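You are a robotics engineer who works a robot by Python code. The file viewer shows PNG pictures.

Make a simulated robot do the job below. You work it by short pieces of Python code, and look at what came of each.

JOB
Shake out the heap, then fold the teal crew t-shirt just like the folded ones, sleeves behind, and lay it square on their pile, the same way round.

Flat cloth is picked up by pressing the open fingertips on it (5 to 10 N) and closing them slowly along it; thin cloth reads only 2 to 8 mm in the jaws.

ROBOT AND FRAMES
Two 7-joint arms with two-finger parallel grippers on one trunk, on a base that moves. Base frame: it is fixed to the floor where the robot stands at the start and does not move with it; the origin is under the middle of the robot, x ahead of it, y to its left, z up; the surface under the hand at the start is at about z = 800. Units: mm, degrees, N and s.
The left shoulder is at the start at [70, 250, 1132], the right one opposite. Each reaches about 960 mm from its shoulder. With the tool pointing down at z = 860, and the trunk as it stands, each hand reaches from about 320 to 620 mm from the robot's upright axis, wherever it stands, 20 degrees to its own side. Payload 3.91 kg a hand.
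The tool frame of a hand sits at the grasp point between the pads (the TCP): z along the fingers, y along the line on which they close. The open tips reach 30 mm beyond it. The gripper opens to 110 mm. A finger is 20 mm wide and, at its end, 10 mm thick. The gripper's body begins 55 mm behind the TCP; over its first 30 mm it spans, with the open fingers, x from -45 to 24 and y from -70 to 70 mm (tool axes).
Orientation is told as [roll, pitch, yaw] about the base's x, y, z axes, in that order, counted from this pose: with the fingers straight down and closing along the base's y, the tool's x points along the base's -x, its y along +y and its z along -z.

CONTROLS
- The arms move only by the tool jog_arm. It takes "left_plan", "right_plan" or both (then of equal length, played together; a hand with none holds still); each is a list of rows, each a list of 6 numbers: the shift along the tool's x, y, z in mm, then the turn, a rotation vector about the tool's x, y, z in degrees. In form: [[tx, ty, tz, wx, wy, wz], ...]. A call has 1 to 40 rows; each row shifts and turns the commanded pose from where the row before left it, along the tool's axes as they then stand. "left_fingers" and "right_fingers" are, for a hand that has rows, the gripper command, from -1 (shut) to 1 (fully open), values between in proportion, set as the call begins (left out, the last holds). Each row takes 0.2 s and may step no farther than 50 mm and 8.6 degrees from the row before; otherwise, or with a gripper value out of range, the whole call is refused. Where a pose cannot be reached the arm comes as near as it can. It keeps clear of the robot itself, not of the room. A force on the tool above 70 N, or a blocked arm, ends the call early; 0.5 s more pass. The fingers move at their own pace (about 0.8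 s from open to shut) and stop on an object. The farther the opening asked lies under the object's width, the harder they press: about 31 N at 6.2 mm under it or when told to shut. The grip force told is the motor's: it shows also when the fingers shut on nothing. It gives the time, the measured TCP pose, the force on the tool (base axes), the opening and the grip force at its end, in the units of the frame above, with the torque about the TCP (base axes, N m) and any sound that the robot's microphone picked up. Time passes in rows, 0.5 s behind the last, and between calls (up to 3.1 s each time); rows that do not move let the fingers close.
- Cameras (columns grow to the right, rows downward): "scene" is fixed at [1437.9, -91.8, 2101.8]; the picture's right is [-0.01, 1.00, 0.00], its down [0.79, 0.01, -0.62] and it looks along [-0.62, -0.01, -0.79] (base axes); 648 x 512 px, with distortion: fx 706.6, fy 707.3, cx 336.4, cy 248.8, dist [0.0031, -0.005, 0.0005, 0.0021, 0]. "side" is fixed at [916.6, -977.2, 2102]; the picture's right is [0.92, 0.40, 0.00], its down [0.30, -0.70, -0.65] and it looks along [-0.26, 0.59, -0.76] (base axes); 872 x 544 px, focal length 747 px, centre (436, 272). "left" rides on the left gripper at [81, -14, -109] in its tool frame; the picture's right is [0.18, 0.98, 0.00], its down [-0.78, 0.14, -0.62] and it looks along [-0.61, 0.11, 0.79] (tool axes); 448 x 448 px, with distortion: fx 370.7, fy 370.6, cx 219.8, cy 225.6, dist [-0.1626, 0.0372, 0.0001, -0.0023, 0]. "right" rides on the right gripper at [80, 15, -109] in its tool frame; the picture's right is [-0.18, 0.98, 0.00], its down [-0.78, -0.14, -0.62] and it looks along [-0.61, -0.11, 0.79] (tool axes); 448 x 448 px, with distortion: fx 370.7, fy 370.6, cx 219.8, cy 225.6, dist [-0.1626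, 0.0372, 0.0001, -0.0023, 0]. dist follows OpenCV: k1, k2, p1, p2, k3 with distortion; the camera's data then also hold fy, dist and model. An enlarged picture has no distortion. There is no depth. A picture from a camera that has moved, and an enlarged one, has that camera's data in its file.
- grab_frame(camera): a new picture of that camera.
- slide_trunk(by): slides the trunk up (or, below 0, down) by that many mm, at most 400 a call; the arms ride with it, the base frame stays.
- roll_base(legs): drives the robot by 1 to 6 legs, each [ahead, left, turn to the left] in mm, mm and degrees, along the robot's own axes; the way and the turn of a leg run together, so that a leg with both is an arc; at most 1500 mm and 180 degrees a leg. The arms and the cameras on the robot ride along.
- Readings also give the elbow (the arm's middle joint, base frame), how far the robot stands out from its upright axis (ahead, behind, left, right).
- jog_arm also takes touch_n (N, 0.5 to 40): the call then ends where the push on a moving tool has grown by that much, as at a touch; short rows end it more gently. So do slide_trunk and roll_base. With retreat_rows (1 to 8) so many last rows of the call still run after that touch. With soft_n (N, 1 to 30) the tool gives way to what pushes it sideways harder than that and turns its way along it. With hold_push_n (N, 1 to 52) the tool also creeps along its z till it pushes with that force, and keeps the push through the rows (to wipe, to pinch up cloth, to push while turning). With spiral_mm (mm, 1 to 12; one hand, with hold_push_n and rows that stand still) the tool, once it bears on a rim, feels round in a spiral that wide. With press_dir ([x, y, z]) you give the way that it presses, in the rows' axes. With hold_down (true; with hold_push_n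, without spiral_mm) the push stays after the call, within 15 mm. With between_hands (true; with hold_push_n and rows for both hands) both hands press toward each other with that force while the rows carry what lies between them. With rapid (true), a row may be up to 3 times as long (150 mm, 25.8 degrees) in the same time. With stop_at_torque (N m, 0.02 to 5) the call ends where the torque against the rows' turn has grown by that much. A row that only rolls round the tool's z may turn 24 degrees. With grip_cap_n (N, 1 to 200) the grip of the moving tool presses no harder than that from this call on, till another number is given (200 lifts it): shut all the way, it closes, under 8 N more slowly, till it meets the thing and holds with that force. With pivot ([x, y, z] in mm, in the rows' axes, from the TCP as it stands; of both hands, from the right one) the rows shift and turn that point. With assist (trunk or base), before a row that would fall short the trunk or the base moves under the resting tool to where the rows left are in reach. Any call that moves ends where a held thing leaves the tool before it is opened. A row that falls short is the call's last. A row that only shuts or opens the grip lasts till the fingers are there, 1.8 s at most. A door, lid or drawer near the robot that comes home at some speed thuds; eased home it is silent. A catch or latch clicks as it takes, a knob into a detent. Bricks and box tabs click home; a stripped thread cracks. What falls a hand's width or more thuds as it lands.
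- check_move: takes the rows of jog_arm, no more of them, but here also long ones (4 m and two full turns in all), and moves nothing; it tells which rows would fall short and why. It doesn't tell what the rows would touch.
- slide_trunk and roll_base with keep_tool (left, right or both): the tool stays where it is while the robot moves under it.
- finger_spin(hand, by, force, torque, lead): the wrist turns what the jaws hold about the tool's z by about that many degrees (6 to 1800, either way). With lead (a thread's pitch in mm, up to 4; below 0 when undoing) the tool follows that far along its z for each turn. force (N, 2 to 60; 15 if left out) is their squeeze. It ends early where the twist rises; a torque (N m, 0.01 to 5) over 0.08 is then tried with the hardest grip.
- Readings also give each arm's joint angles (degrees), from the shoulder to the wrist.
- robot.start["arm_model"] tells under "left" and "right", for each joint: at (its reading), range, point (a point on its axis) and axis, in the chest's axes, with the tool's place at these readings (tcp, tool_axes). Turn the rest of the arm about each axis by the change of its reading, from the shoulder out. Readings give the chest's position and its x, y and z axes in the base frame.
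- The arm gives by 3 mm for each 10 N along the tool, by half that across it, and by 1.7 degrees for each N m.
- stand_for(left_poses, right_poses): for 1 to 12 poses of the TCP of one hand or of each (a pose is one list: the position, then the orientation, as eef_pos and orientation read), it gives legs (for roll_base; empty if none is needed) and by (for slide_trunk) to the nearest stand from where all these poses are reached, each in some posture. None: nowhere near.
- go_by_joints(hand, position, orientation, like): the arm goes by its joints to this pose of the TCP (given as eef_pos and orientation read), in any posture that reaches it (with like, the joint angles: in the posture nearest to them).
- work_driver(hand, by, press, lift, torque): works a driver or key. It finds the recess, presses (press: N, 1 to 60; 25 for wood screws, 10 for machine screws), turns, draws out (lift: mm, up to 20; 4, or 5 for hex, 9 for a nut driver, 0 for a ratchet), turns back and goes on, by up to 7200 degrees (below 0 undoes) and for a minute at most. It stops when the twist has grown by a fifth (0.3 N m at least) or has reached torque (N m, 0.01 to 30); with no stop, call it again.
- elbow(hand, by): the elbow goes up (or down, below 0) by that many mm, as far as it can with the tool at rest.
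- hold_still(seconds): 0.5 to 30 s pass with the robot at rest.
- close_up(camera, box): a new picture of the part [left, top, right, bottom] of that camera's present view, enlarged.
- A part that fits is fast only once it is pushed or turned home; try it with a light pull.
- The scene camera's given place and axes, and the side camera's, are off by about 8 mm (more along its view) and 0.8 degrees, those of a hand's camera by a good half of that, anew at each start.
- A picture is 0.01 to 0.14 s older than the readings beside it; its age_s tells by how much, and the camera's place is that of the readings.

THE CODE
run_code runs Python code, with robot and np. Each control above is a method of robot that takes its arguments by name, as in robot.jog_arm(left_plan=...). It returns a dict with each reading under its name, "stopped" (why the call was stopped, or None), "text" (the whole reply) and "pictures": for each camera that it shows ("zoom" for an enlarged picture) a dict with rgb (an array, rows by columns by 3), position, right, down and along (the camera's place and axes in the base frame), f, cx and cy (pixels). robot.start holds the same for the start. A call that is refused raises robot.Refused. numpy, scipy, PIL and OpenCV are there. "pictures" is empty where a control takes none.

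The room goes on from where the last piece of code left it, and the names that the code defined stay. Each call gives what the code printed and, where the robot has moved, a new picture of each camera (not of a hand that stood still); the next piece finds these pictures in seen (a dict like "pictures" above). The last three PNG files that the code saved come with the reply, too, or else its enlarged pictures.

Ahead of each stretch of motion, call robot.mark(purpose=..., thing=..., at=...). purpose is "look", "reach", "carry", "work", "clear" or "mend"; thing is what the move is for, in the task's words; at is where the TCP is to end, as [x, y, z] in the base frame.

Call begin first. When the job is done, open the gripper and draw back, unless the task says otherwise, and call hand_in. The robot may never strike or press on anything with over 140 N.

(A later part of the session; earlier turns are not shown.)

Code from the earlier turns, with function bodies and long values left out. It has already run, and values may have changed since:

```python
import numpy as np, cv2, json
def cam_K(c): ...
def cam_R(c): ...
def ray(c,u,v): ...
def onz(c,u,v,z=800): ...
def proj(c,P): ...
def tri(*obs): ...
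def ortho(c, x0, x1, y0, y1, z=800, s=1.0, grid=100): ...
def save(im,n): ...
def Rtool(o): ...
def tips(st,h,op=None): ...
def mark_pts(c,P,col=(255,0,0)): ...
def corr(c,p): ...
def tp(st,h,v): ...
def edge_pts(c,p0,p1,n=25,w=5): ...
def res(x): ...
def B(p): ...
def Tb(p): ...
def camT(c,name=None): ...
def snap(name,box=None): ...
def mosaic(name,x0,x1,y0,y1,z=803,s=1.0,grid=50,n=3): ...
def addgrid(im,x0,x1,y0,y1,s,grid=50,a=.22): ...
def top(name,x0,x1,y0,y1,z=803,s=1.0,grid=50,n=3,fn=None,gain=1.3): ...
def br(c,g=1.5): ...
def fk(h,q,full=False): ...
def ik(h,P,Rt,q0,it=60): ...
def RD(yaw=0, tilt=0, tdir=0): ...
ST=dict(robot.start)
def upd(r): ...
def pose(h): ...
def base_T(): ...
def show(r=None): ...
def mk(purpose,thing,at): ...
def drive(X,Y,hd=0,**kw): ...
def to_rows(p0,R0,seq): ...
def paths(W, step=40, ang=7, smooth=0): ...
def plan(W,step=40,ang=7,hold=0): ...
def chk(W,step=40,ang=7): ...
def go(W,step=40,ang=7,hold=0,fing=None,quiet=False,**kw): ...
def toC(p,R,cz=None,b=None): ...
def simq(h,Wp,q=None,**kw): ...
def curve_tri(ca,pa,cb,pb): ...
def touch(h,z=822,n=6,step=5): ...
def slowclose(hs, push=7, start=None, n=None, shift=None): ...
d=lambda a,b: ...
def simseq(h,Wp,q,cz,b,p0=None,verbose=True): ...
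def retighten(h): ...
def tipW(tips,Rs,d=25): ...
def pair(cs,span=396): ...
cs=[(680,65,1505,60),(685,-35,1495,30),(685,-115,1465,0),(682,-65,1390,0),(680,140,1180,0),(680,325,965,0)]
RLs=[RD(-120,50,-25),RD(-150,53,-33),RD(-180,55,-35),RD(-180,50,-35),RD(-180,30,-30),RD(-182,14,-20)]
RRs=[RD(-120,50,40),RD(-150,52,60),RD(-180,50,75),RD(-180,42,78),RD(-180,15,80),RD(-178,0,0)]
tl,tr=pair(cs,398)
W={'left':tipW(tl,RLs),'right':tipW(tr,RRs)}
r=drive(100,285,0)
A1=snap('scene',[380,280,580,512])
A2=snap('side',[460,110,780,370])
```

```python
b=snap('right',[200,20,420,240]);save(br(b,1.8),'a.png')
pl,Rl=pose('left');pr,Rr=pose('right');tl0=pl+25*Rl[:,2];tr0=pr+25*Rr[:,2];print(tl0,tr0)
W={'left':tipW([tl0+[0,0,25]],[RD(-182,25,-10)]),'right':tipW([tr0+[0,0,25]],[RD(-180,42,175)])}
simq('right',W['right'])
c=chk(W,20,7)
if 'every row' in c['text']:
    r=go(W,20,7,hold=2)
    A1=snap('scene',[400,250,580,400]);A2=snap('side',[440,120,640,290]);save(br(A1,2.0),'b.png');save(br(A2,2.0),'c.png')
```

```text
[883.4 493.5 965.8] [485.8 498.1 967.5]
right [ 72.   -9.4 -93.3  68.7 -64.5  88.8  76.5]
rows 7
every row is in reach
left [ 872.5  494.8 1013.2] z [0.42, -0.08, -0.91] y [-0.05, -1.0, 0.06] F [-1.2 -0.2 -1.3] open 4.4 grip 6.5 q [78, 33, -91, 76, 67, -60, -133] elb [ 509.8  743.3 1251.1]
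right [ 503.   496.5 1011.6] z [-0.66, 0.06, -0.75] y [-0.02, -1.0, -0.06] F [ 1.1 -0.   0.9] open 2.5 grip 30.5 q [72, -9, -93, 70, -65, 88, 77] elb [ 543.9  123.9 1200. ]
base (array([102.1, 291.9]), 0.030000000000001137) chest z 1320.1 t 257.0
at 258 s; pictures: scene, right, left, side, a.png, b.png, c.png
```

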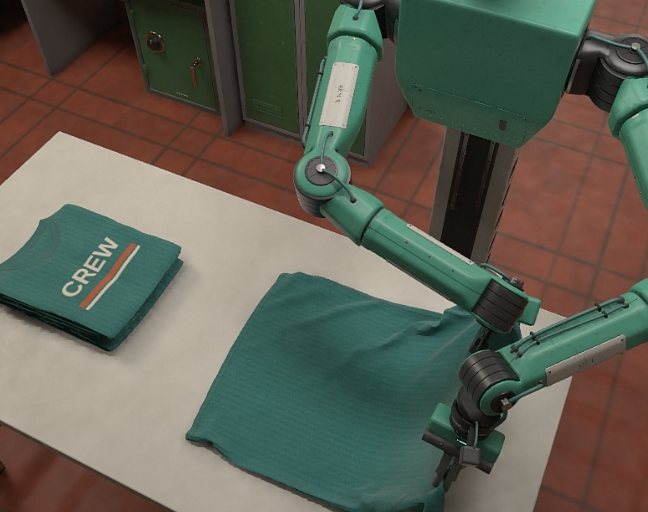

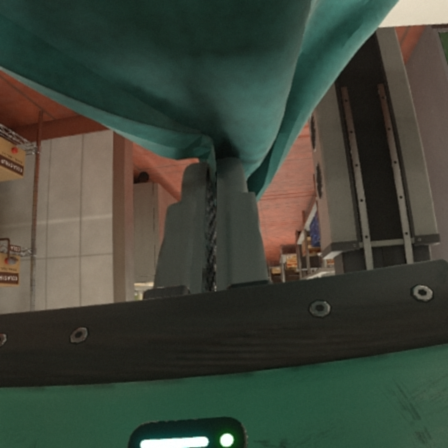

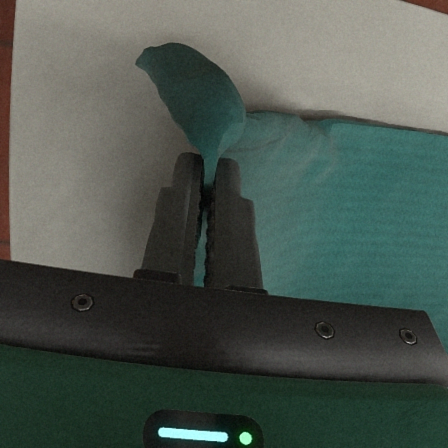

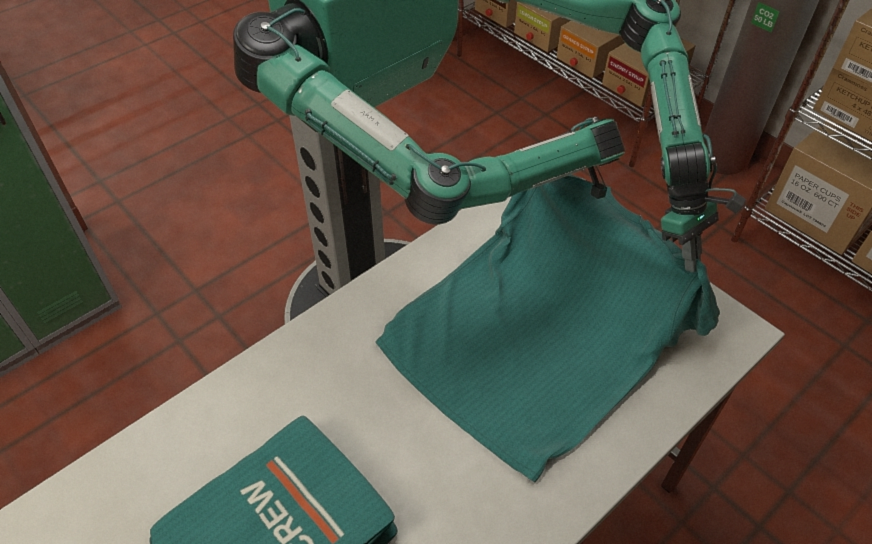

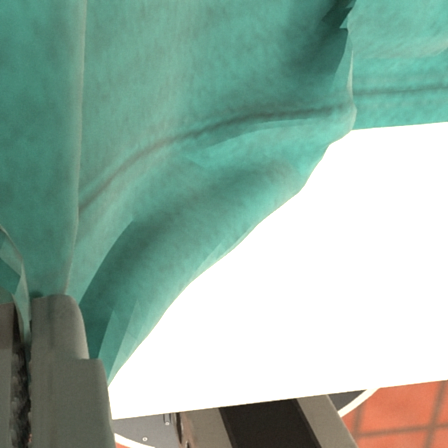

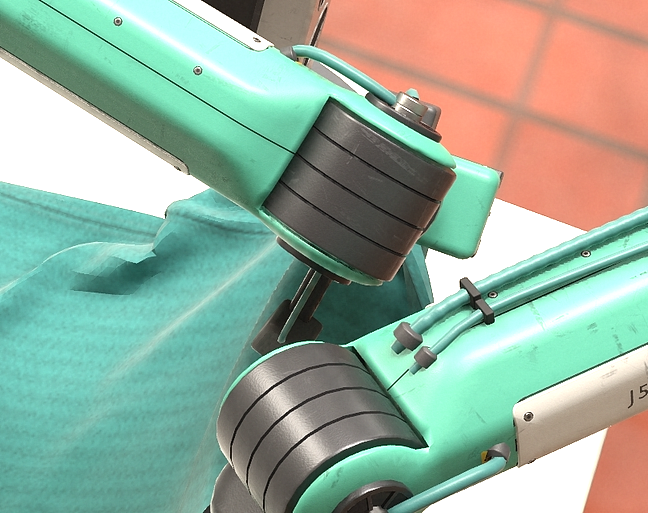

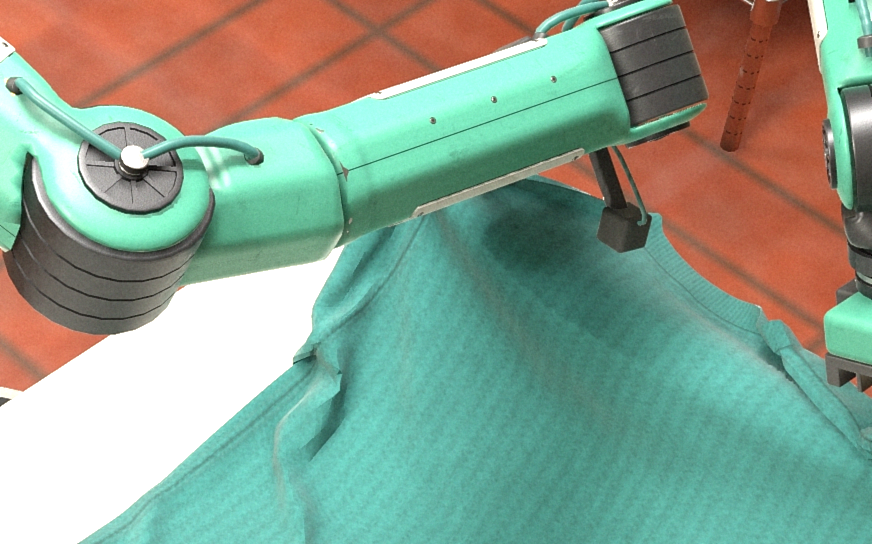

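```python
W={'left':tipW([[885,400,1165]],[RD(-182,38,-10)]),'right':tipW([[487,400,1175]],[RD(-180,45,170)])}
simq('right',W['right']);simq('left',W['left'])
c=chk(W,35,7)
if 'every row' in c['text']:
    mk('mend','teal t-shirt: free the near sleeve',W['right'][0][0])
    r=go(W,40,7,hold=3)
    A1=snap('scene',[360,220,560,400]);A2=snap('side',[420,120,620,290]);save(br(A1,2.0),'b.png');save(br(A2,2.0),'c.png')
```

```text
right [ 82.7   7.1 -80.6  90.5 -51.9  94.4  87.6]
left [  89.3   28.8  -87.2   84.7   60.5  -66.9 -120.7]
rows 6
every row is in reach
left [ 869.2  402.  1184.6] z [0.61, -0.1, -0.79] y [-0.06, -0.99, 0.08] F [-1.4  0.  -1.2] open 4.4 grip 6.2 q [90, 29, -87, 86, 60, -68, -120] elb [ 529.5  719.6 1318.9]
right [ 504.5  398.4 1192.8] z [-0.7, 0.12, -0.7] y [-0.06, -0.99, -0.11] F [1.8 0.2 0.9] open 2.5 grip 31.0 q [83, 7, -81, 91, -52, 94, 89] elb [ 568.7   13.  1277.3]
base (array([102.1, 291.9]), 0.030000000000001137) chest z 1320.0 t 259.5
at 261 s; pictures: scene, right, left, side, b.png, c.png
```

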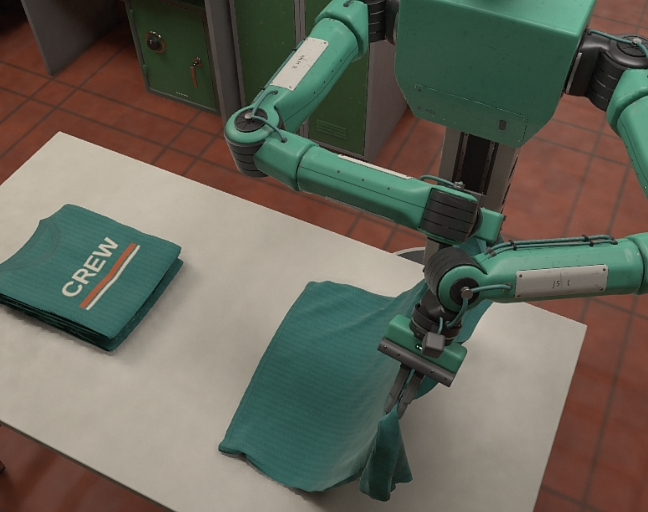

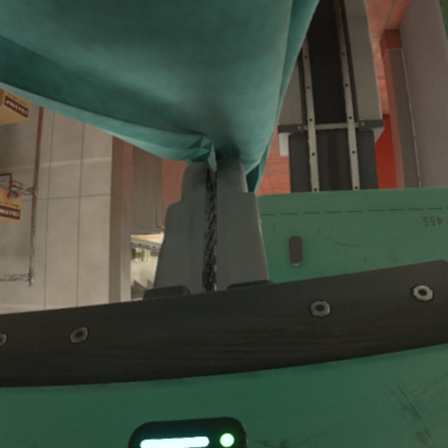

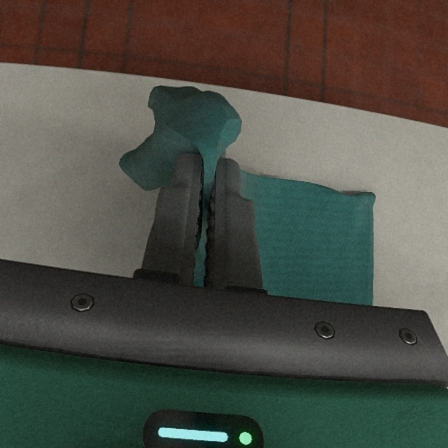

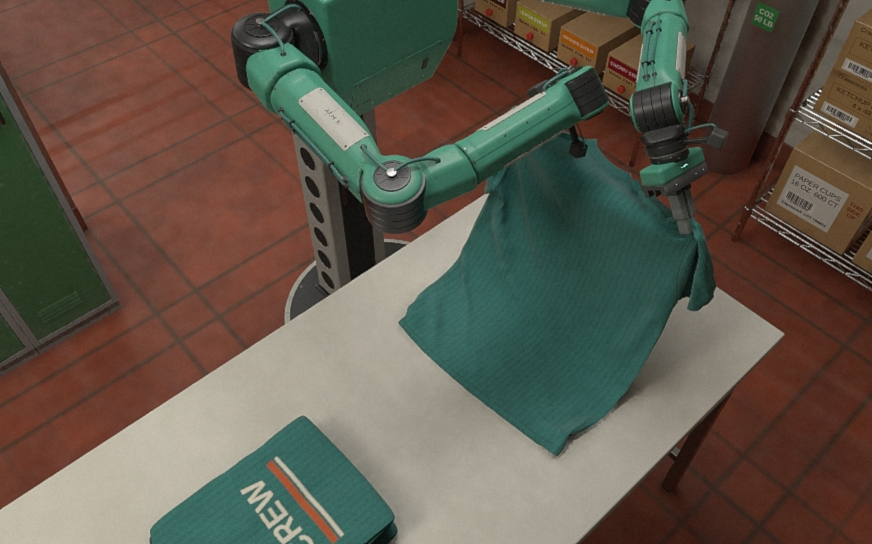

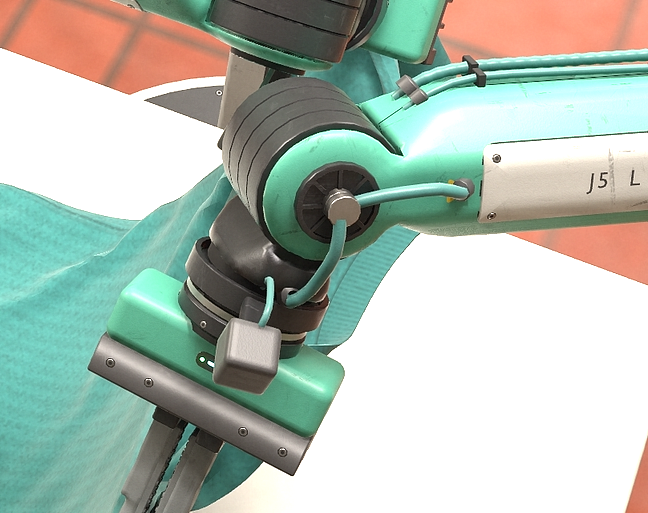

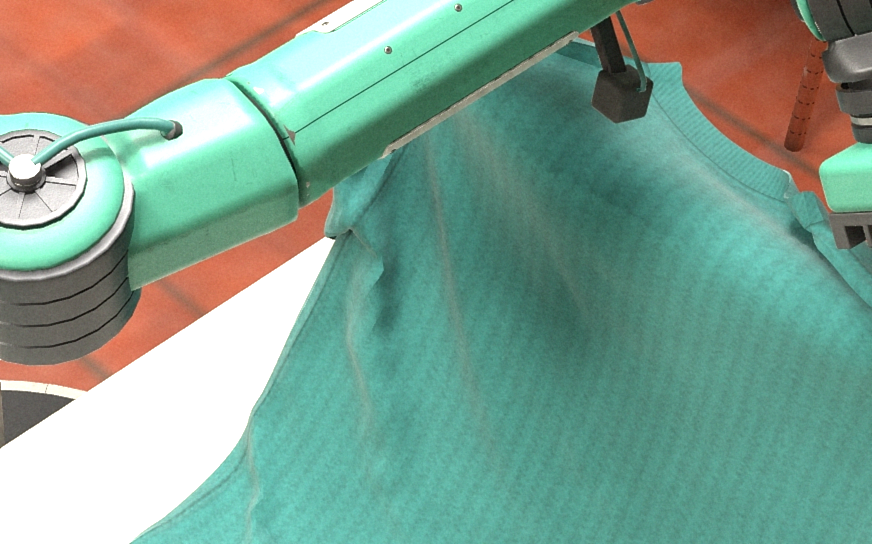

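```python
SD=snap('side');print('hem',onz(SD,400,323,805),onz(SD,558,455,805))
ql=ST['left_joint angles'];qr=ST['right_joint angles'];cz=1320
bA=(102,292,0);bB=(100,140,0);bC=(100,280,0)
def two(cs,RLs,RRs,span=398):
    tl,tr=pair(cs,span);return {'left':tipW(tl,RLs),'right':tipW(tr,RRs)}
W1=two([(686,220,1330,0),(686,80,1450,0)],[RD(-182,45,-20),RD(-180,55,-32)],[RD(-180,40,130),RD(-180,48,90)])
W2=two([(686,-80,1400,0),(675,110,1200,0),(655,290,1030,0)],[RD(-180,50,-35),RD(-181,40,-20),RD(-182,35,-10)],[RD(-180,42,90),RD(-180,38,135),RD(-180,42,170)])
W3=two([(650,440,990,0),(690,505,830,0)],[RD(-182,35,-10),RD(-184,28,-15)],[RD(-180,42,170),RD(-178,30,180)])
for Wk,b in ((W1,bA),(W2,bB),(W3,bC)):
    ql=simseq('left',Wk['left'],ql,cz,b);qr=simseq('right',Wk['right'],qr,cz,b)
c=chk(W1,38,8)
```

```text
hem [497.1  63.3 805. ] [927.2  88.2 805. ]
   left [ 868.4  226.  1347.7] [99, 9, -80, 70, 64, -71, -117] 
   left [ 867.6   90.9 1464.3] [106, -9, -72, 48, 67, -63, -119] 
   right [ 497.3  207.7 1349.2] [89, 41, -61, 115, -46, 89, 85] 
   right [ 487.    61.4 1466.7] [91, 65, -42, 117, -42, 87, 71] 
   left [ 869.3  -69.  1416.1] [103, -11, -72, 45, 69, -63, -121] 
   left [ 858.9  115.5 1219.2] [90, 15, -84, 78, 61, -68, -114] 
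   left [ 839.9  292.5 1050.5] [79, 34, -91, 88, 53, -59, -118] 
   right [ 487.   -96.7 1418.6] [88, 67, -44, 121, -46, 88, 68] 
   right [ 486.9   99.1 1219.7] [79, 36, -69, 120, -61, 83, 84] 
   right [ 472.5  287.1 1048.6] [71, 2, -88, 88, -67, 87, 84] 
   left [ 834.9  442.5 1010.5] [76, 35, -92, 88, 50, -56, -117] 
   left [877.7 508.  852.1] [66, 28, -95, 59, 66, -40, -142] 
   right [ 467.5  437.1 1008.6] [68, 0, -90, 85, -69, 85, 82] 
   right [503.5 505.  851.7] [61, -17, -101, 53, -82, 81, 67] 
rows 12
every row is in reach
at 262 s; pictures: scene, side
```

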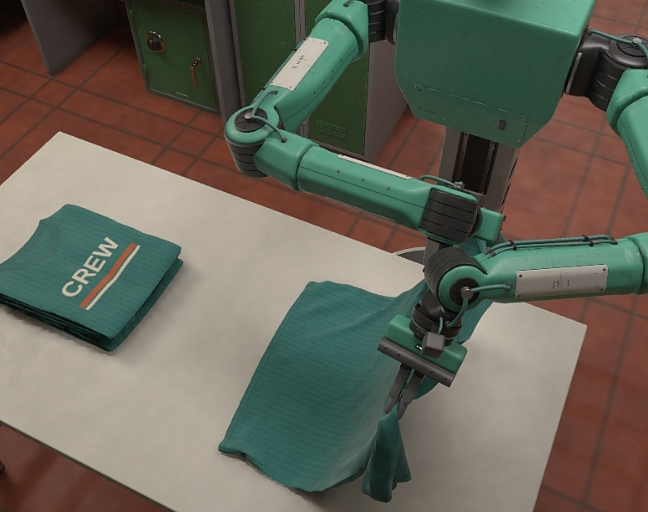

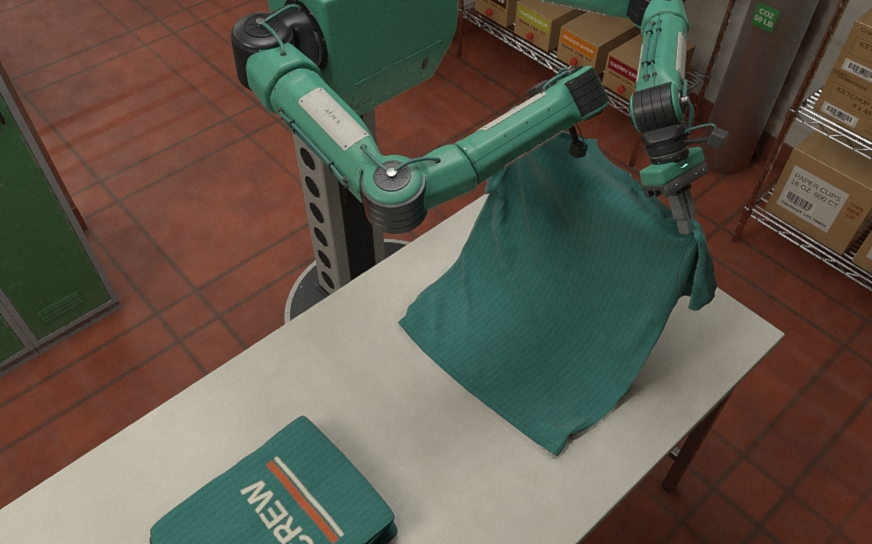

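```python
def skew(Wk,offs):
    Wk['left']=[(p+np.array(o,float),R) for (p,R),o in zip(Wk['left'],offs)];return Wk
W1=skew(two([(686,220,1330,0),(686,80,1465,0)],[RD(-182,45,-20),RD(-180,55,-32)],[RD(-180,40,130),RD(-180,48,90)],396),[[0,-5,-15],[0,0,-22]])
mk('mend','teal t-shirt: lay it again',W1['right'][1][0])
r=go(W1,38,8,quiet=True)
r=drive(100,140,0);show(r)
A1=snap('scene',[60,0,400,420]);A2=snap('side',[230,60,620,500]);save(br(A1,2.0),'b.png');save(br(A2,2.0),'c.png')
```

```text
left [ 861.6  -60.6 1457.7] z [0.7, -0.43, -0.57] y [-0.19, -0.88, 0.43] F [-0.7  0.1 -1.2] open 4.4 grip 5.5 q [106, -7, -73, 52, 65, -63, -116] elb [ 546.5  322.2 1433.1]
right [ 484.8  -93.  1479. ] z [-0.0, 0.75, -0.66] y [0.0, -0.66, -0.75] F [1.7 0.7 1.2] open 2.5 grip 30.5 q [92, 64, -40, 117, -42, 88, 73] elb [ 360.1 -461.7 1343. ]
base (array([ 95.3, 143.6]), 0.23000000000000043) chest z 1320.1 t 267.9
at 269 s; pictures: scene, right, left, side, b.png, c.png
```

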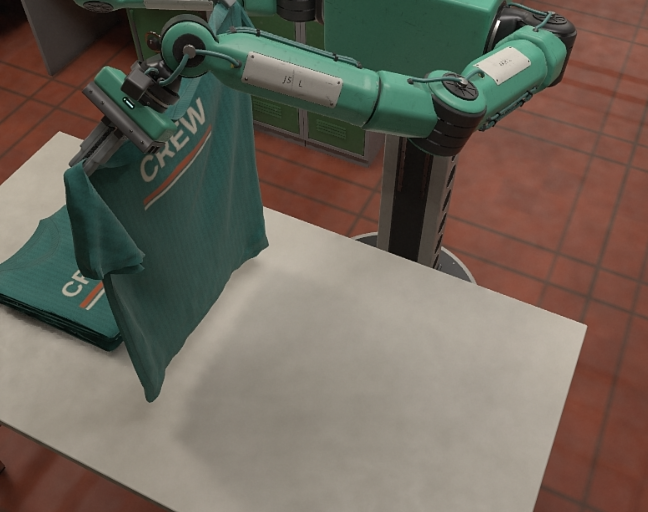

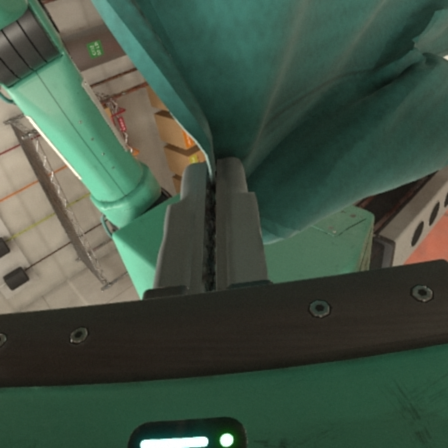

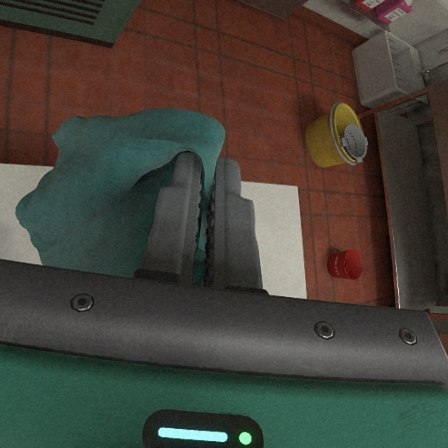

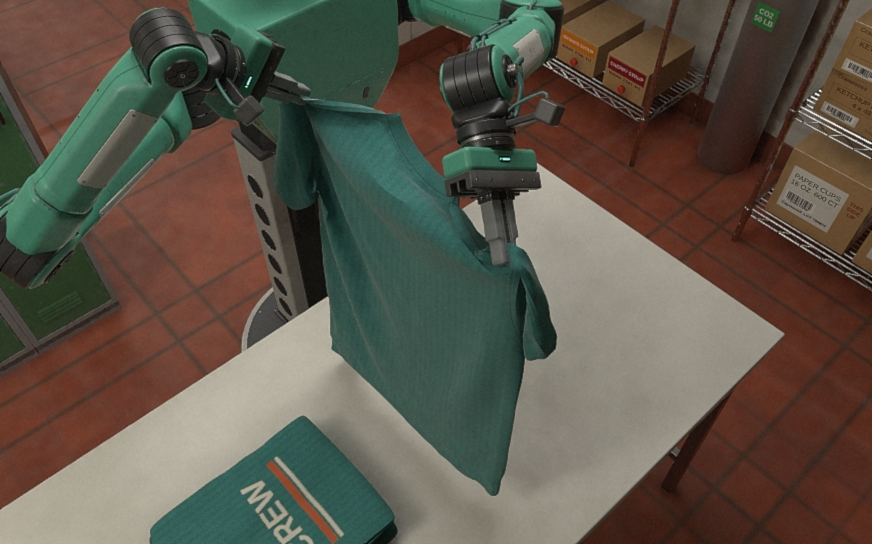

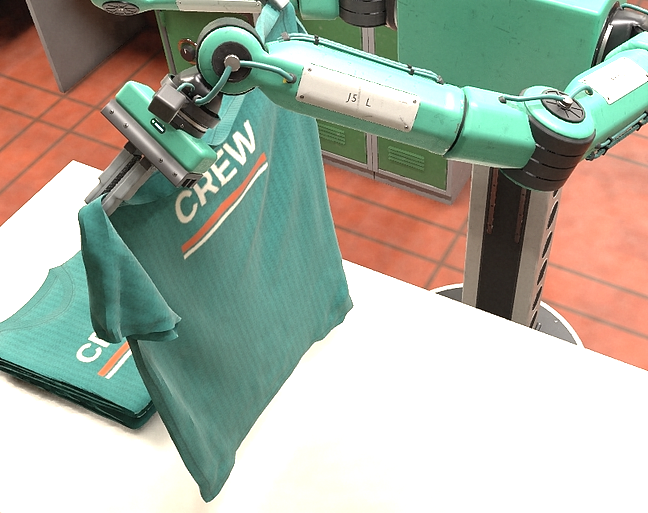

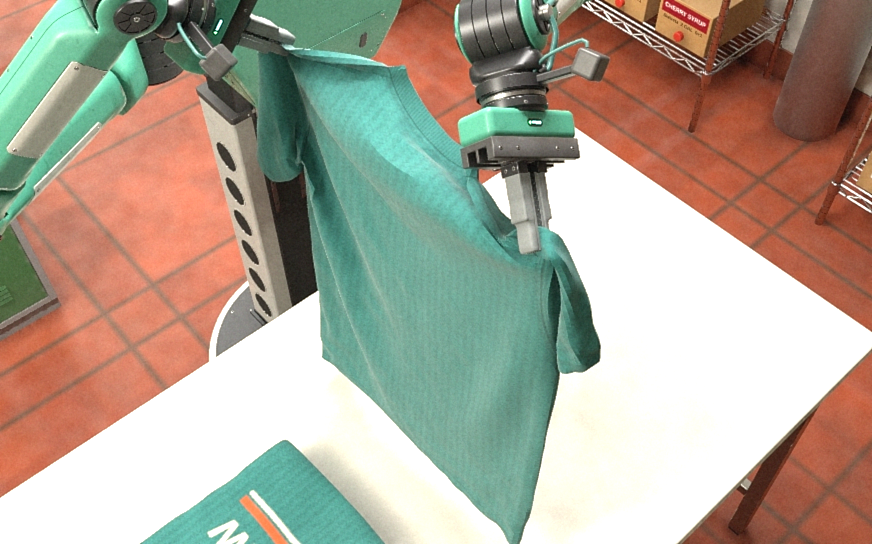

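```python
SC=snap('scene');SD=snap('side')
print('hem W',tri((SC,268,246),(SD,332,349)),'hem C',tri((SC,151,401),(SD,494,494)))
W2=skew(two([(682,-70,1400,0),(672,115,1210,0),(655,275,1050,0)],[RD(-185,50,-35),RD(-198,42,-25),RD(-208,36,-25)],[RD(-170,42,95),RD(-155,38,145),RD(-145,40,195)],394),[[0,0,-22],[0,-8,-18],[0,-12,-12]])
W3=skew(two([(655,425,1000,0),(690,495,830,0)],[RD(-208,36,-25),RD(-205,30,-25)],[RD(-145,40,195),RD(-148,30,205)],394),[[0,-12,-12],[0,-18,0]])
ql=simseq('left',W2['left'],ST['left_joint angles'],1320,(95,144,0));qr=simseq('right',W2['right'],ST['right_joint angles'],1320,(95,144,0))
simseq('left',W3['left'],ql,1320,(100,290,0));simseq('right',W3['right'],qr,1320,(100,290,0))
c=chk(W2,32,8)
if 'every row' in c['text']:
    mk('work','teal t-shirt: lay it flat, face down',W2['right'][2][0])
    r=go(W2,32,8,hold=1)
```

```text
hem W (array([441.1, -79.8, 793.3]), [4.9, 4.9]) hem C (array([913.1, -70.7, 850. ]), [0.1, 0.1])
   left [ 863.3  -59.  1394.1] [101, -8, -74, 50, 68, -62, -124] 
   left [ 853.8  114.1 1210.6] [90, 16, -85, 79, 61, -63, -129] 
   left [ 838.7  269.2 1058.2] [80, 34, -91, 86, 61, -52, -146] 
   right [ 486.5  -86.7 1418.6] [85, 64, -42, 119, -46, 91, 61] 
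   right [ 487.6  106.2 1229.7] [77, 32, -66, 115, -59, 91, 62] 
   right [ 473.5  279.2 1069.2] [74, -4, -88, 83, -68, 103, 56] 
   left [ 838.7  419.2 1008.2] [76, 33, -93, 85, 57, -48, -145] 
   left [875.7 482.3 851.7] [66, 26, -95, 59, 70, -37, -164] 
   right [ 473.5  429.2 1019.2] [70, -5, -91, 80, -71, 100, 53] 
   right [504.3 500.3 851.7] [61, -22, -103, 48, -86, 91, 40] 
rows 19
every row is in reach
left [ 840.7  269.9 1057.1] z [0.53, -0.25, -0.81] y [-0.46, -0.89, -0.02] F [-0.9 -0.1 -1.2] open 4.4 grip 6.3 q [80, 35, -91, 88, 61, -52, -146] elb [ 502.1  602.4 1259.9]
right [ 475.5  280.1 1068.6] z [-0.62, -0.16, -0.77] y [0.49, -0.84, -0.22] F [0.8 0.2 0.9] open 2.5 grip 31.0 q [76, -4, -90, 84, -66, 100, 57] elb [ 554.7  -59.3 1222.9]
base (array([ 95.3, 143.8]), 0.23000000000000043) chest z 1319.6 t 277.4
at 278 s; pictures: scene, right, left, side
```

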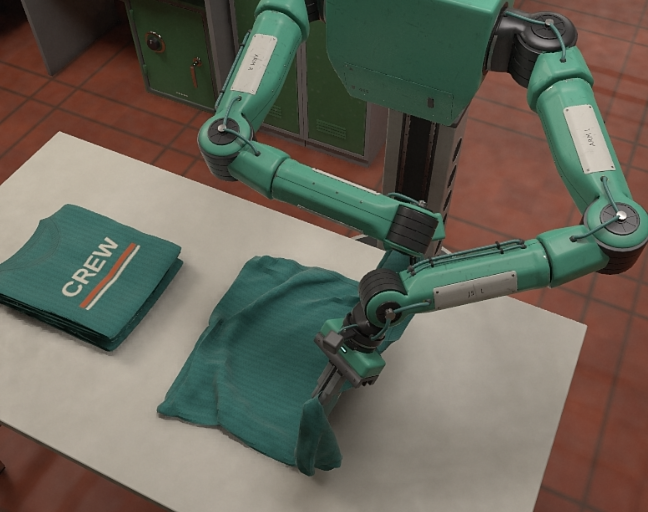

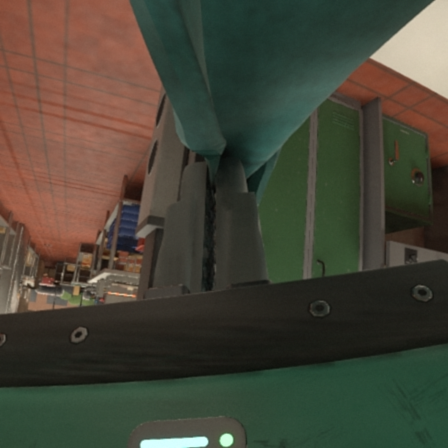

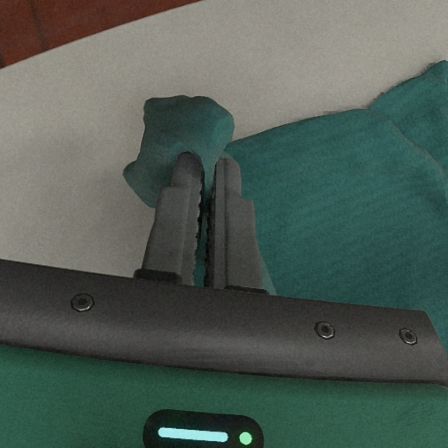

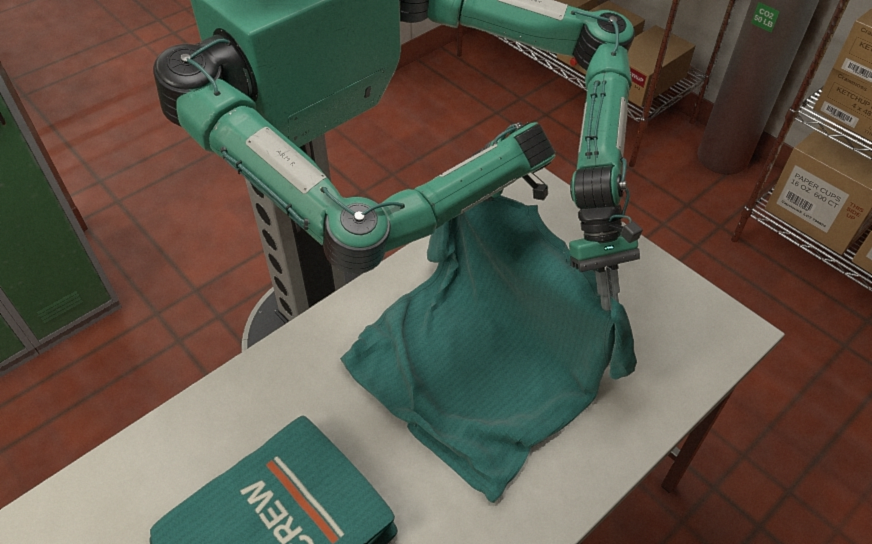

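```python
mk('work','teal t-shirt: lay it flat, face down',[478,430,1068])
r=drive(98,295,0);show(r)
SD=snap('side');top('side',330,1060,-220,660,805,1.1,fn='a.png',gain=1.6,n=2)
```

```text
left [ 843.6  418.  1056.8] z [0.53, -0.25, -0.81] y [-0.46, -0.89, -0.03] F [-1.  -0.4 -0.7] open 4.4 grip 6.4 q [80, 34, -91, 88, 61, -53, -146] elb [ 506.4  750.6 1260.3]
right [ 478.   428.7 1068.7] z [-0.62, -0.17, -0.77] y [0.5, -0.84, -0.22] F [ 0.9 -0.1  0.8] open 2.5 grip 30.9 q [76, -4, -90, 84, -66, 101, 57] elb [ 556.3   89.7 1223.1]
base (array([102.9, 290.5]), -0.07000000000000028) chest z 1319.6 t 280.7
at 284 s; pictures: scene, right, left, side, a.png
```

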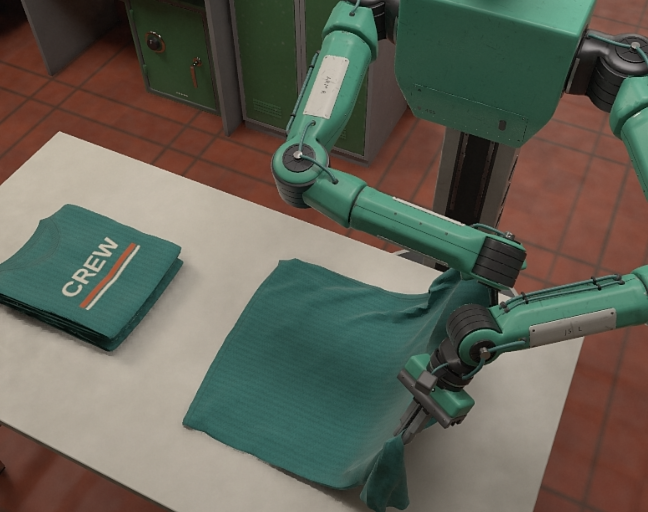

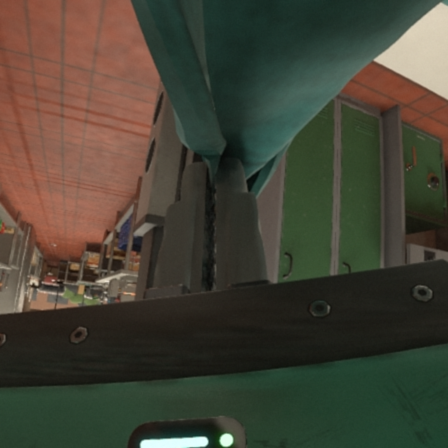

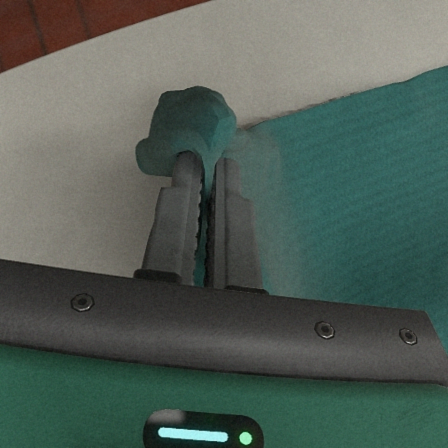

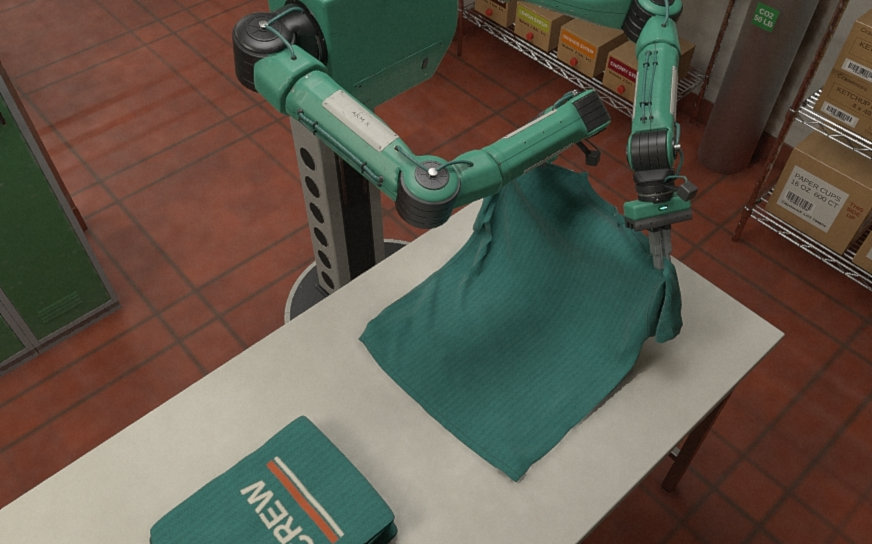

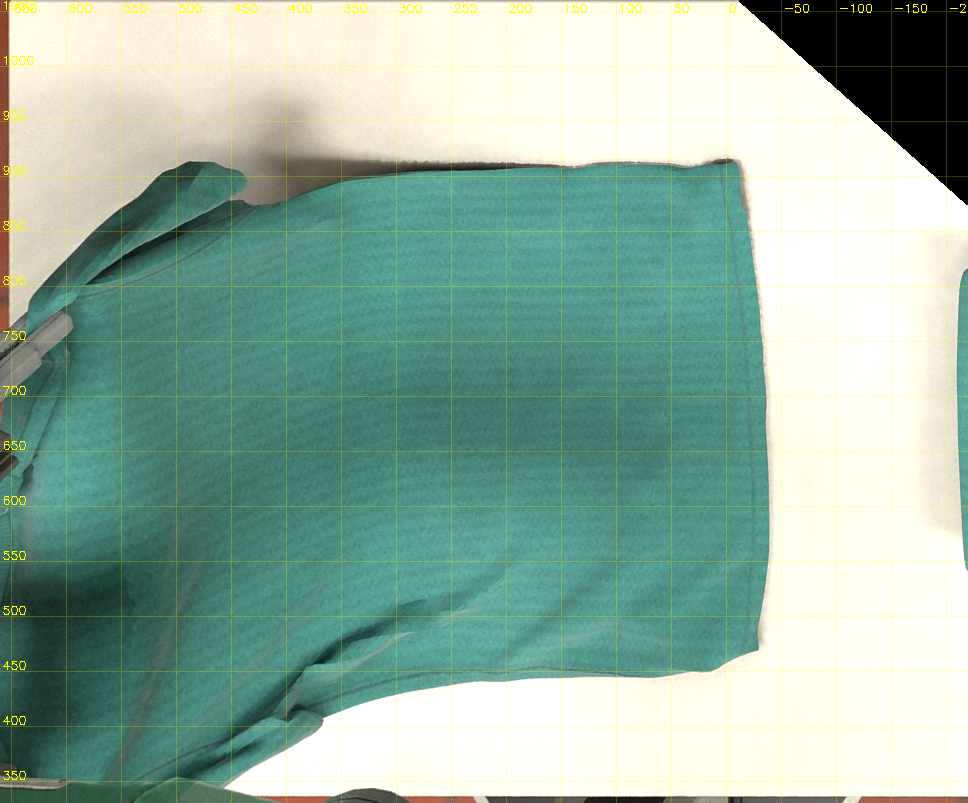

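```python
W3=skew(two([(650,472,965,0),(684,522,870,0),(690,545,822,0)],[RD(-208,36,-25),RD(-206,32,-25),RD(-205,30,-25)],[RD(-145,36,190),RD(-147,24,185),RD(-148,15,170)],394),[[0,-10,-5],[0,-10,0],[0,-10,0]])
for h in W3: simq(h,W3[h])
c=chk(W3,25,8)
if 'every row' in c['text']:
    mk('work','teal t-shirt: lay it flat, face down',W3['right'][2][0])
    r=go(W3,25,8,hold=1)
    top('side',300,1060,-100,680,805,1.2,fn='a.png',gain=1.6,n=2)
```

```text
left [  66.2   31.   -96.9   58.2   76.8  -33.6 -171. ]
right [  62.5  -18.5 -105.    60.5  -94.7   72.1   48.7]
rows 12
every row is in reach
left [875.8 541.5 844. ] z [0.45, -0.22, -0.86] y [-0.43, -0.9, 0.0] F [-0.5 -0.2 -0.7] open 4.1 grip 6.7 q [65, 32, -93, 60, 74, -35, -171] elb [ 487.1  735.2 1169. ]
right [499.6 544.1 845.9] z [-0.26, 0.05, -0.97] y [0.51, -0.84, -0.18] F [0.2 0.3 0.9] open 2.5 grip 31.3 q [63, -18, -106, 62, -94, 72, 50] elb [ 503.7  183.4 1147. ]
base (array([102.9, 290.4]), -0.07000000000000028) chest z 1319.7 t 287.5
at 288 s; pictures: scene, right, left, side, a.png
```

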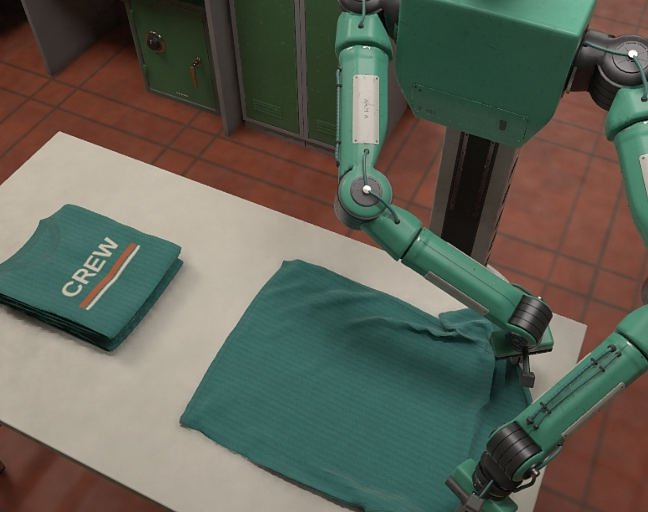

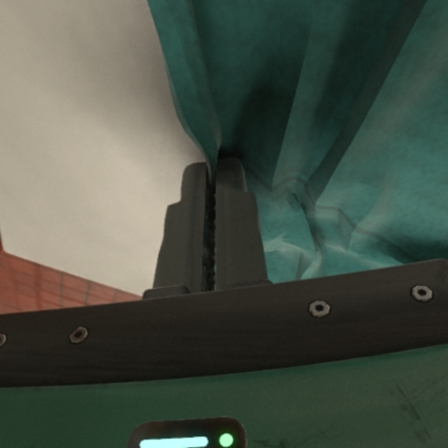

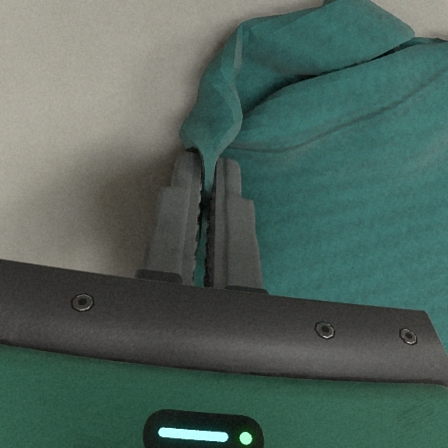

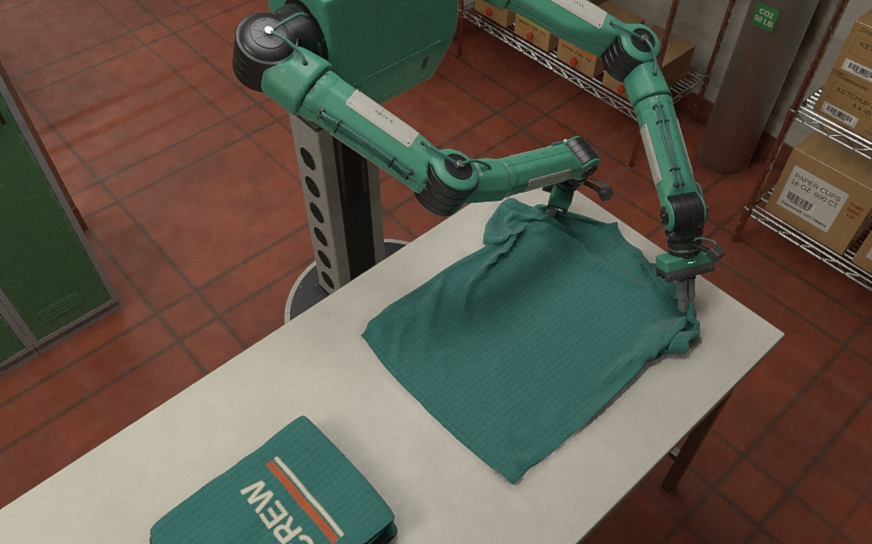

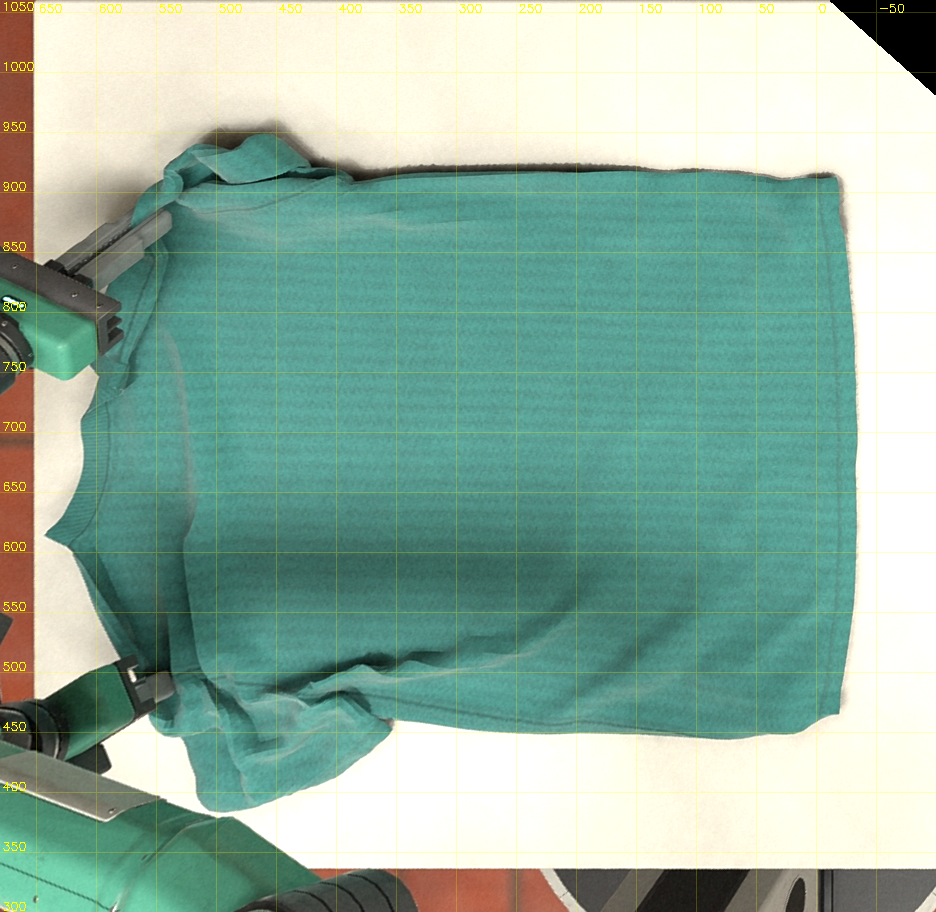

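```python
pl,Rl=pose('left');pr,Rr=pose('right')
W={'left':[(pl+[3,6,-5],Rl)],'right':[(pr+[-4,14,-5],Rr)]}
c=chk(W,10)
if 'every row' in c['text']: r=go(W,10,quiet=True)
mk('clear','teal t-shirt shoulders',[760,520,1020])
r=upd(robot.jog_arm(left_plan=[[0]*6],right_plan=[[0]*6],left_fingers=-0.2,right_fingers=-0.2))
pl,Rl=pose('left');pr,Rr=pose('right')
W={'left':[(pl+[-8,14,55],Rl),([760,560,1030],RD(-165,10,-25)),([700,620,1080],RD(-130,0,0))],
   'right':[(pr+[8,8,55],Rr),([520,300,1030],RD(-125,5,170)),([520,-30,1060],RD(-90,0,0))]}
for h in W: simq(h,W[h])
c=chk(W,45,8.3)
if 'every row' in c['text']:
    r=go(W,[28,45,45],8.3)
    top('side',300,1060,-100,680,805,1.2,fn='a.png',gain=1.6,n=3);top('scene',300,1060,-100,680,805,1.2,fn='b.png',gain=1.6,n=3)
```

```text
rows 2
every row is in reach
left [ 102.1   52.8 -114.6   98.    95.5  -74.5  -87.2]
right [  93.7   71.2 -107.4  130.   -97.9   78.7  -30.7]
rows 17
every row is in reach
left [ 698.8  618.1 1081.2] z [-0.0, 0.0, -1.0] y [0.77, -0.64, -0.0] F [ 0.1 -0.  -0.7] open 44.4 grip 0.1 q [103, 53, -114, 99, 95, -75, -86] elb [ 421.4  849.2 1369. ]
right [ 519.3  -30.3 1059.3] z [0.0, 0.01, -1.0] y [1.0, 0.0, 0.0] F [-0.3 -0.1  0. ] open 43.7 grip 0.2 q [92, 72, -106, 131, -98, 79, -31] elb [ 313.5 -334.4 1322. ]
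base (array([102.9, 290.4]), -0.07000000000000028) chest z 1321.1 t 294.7
at 295 s; pictures: scene, right, left, side, a.png, b.png
```

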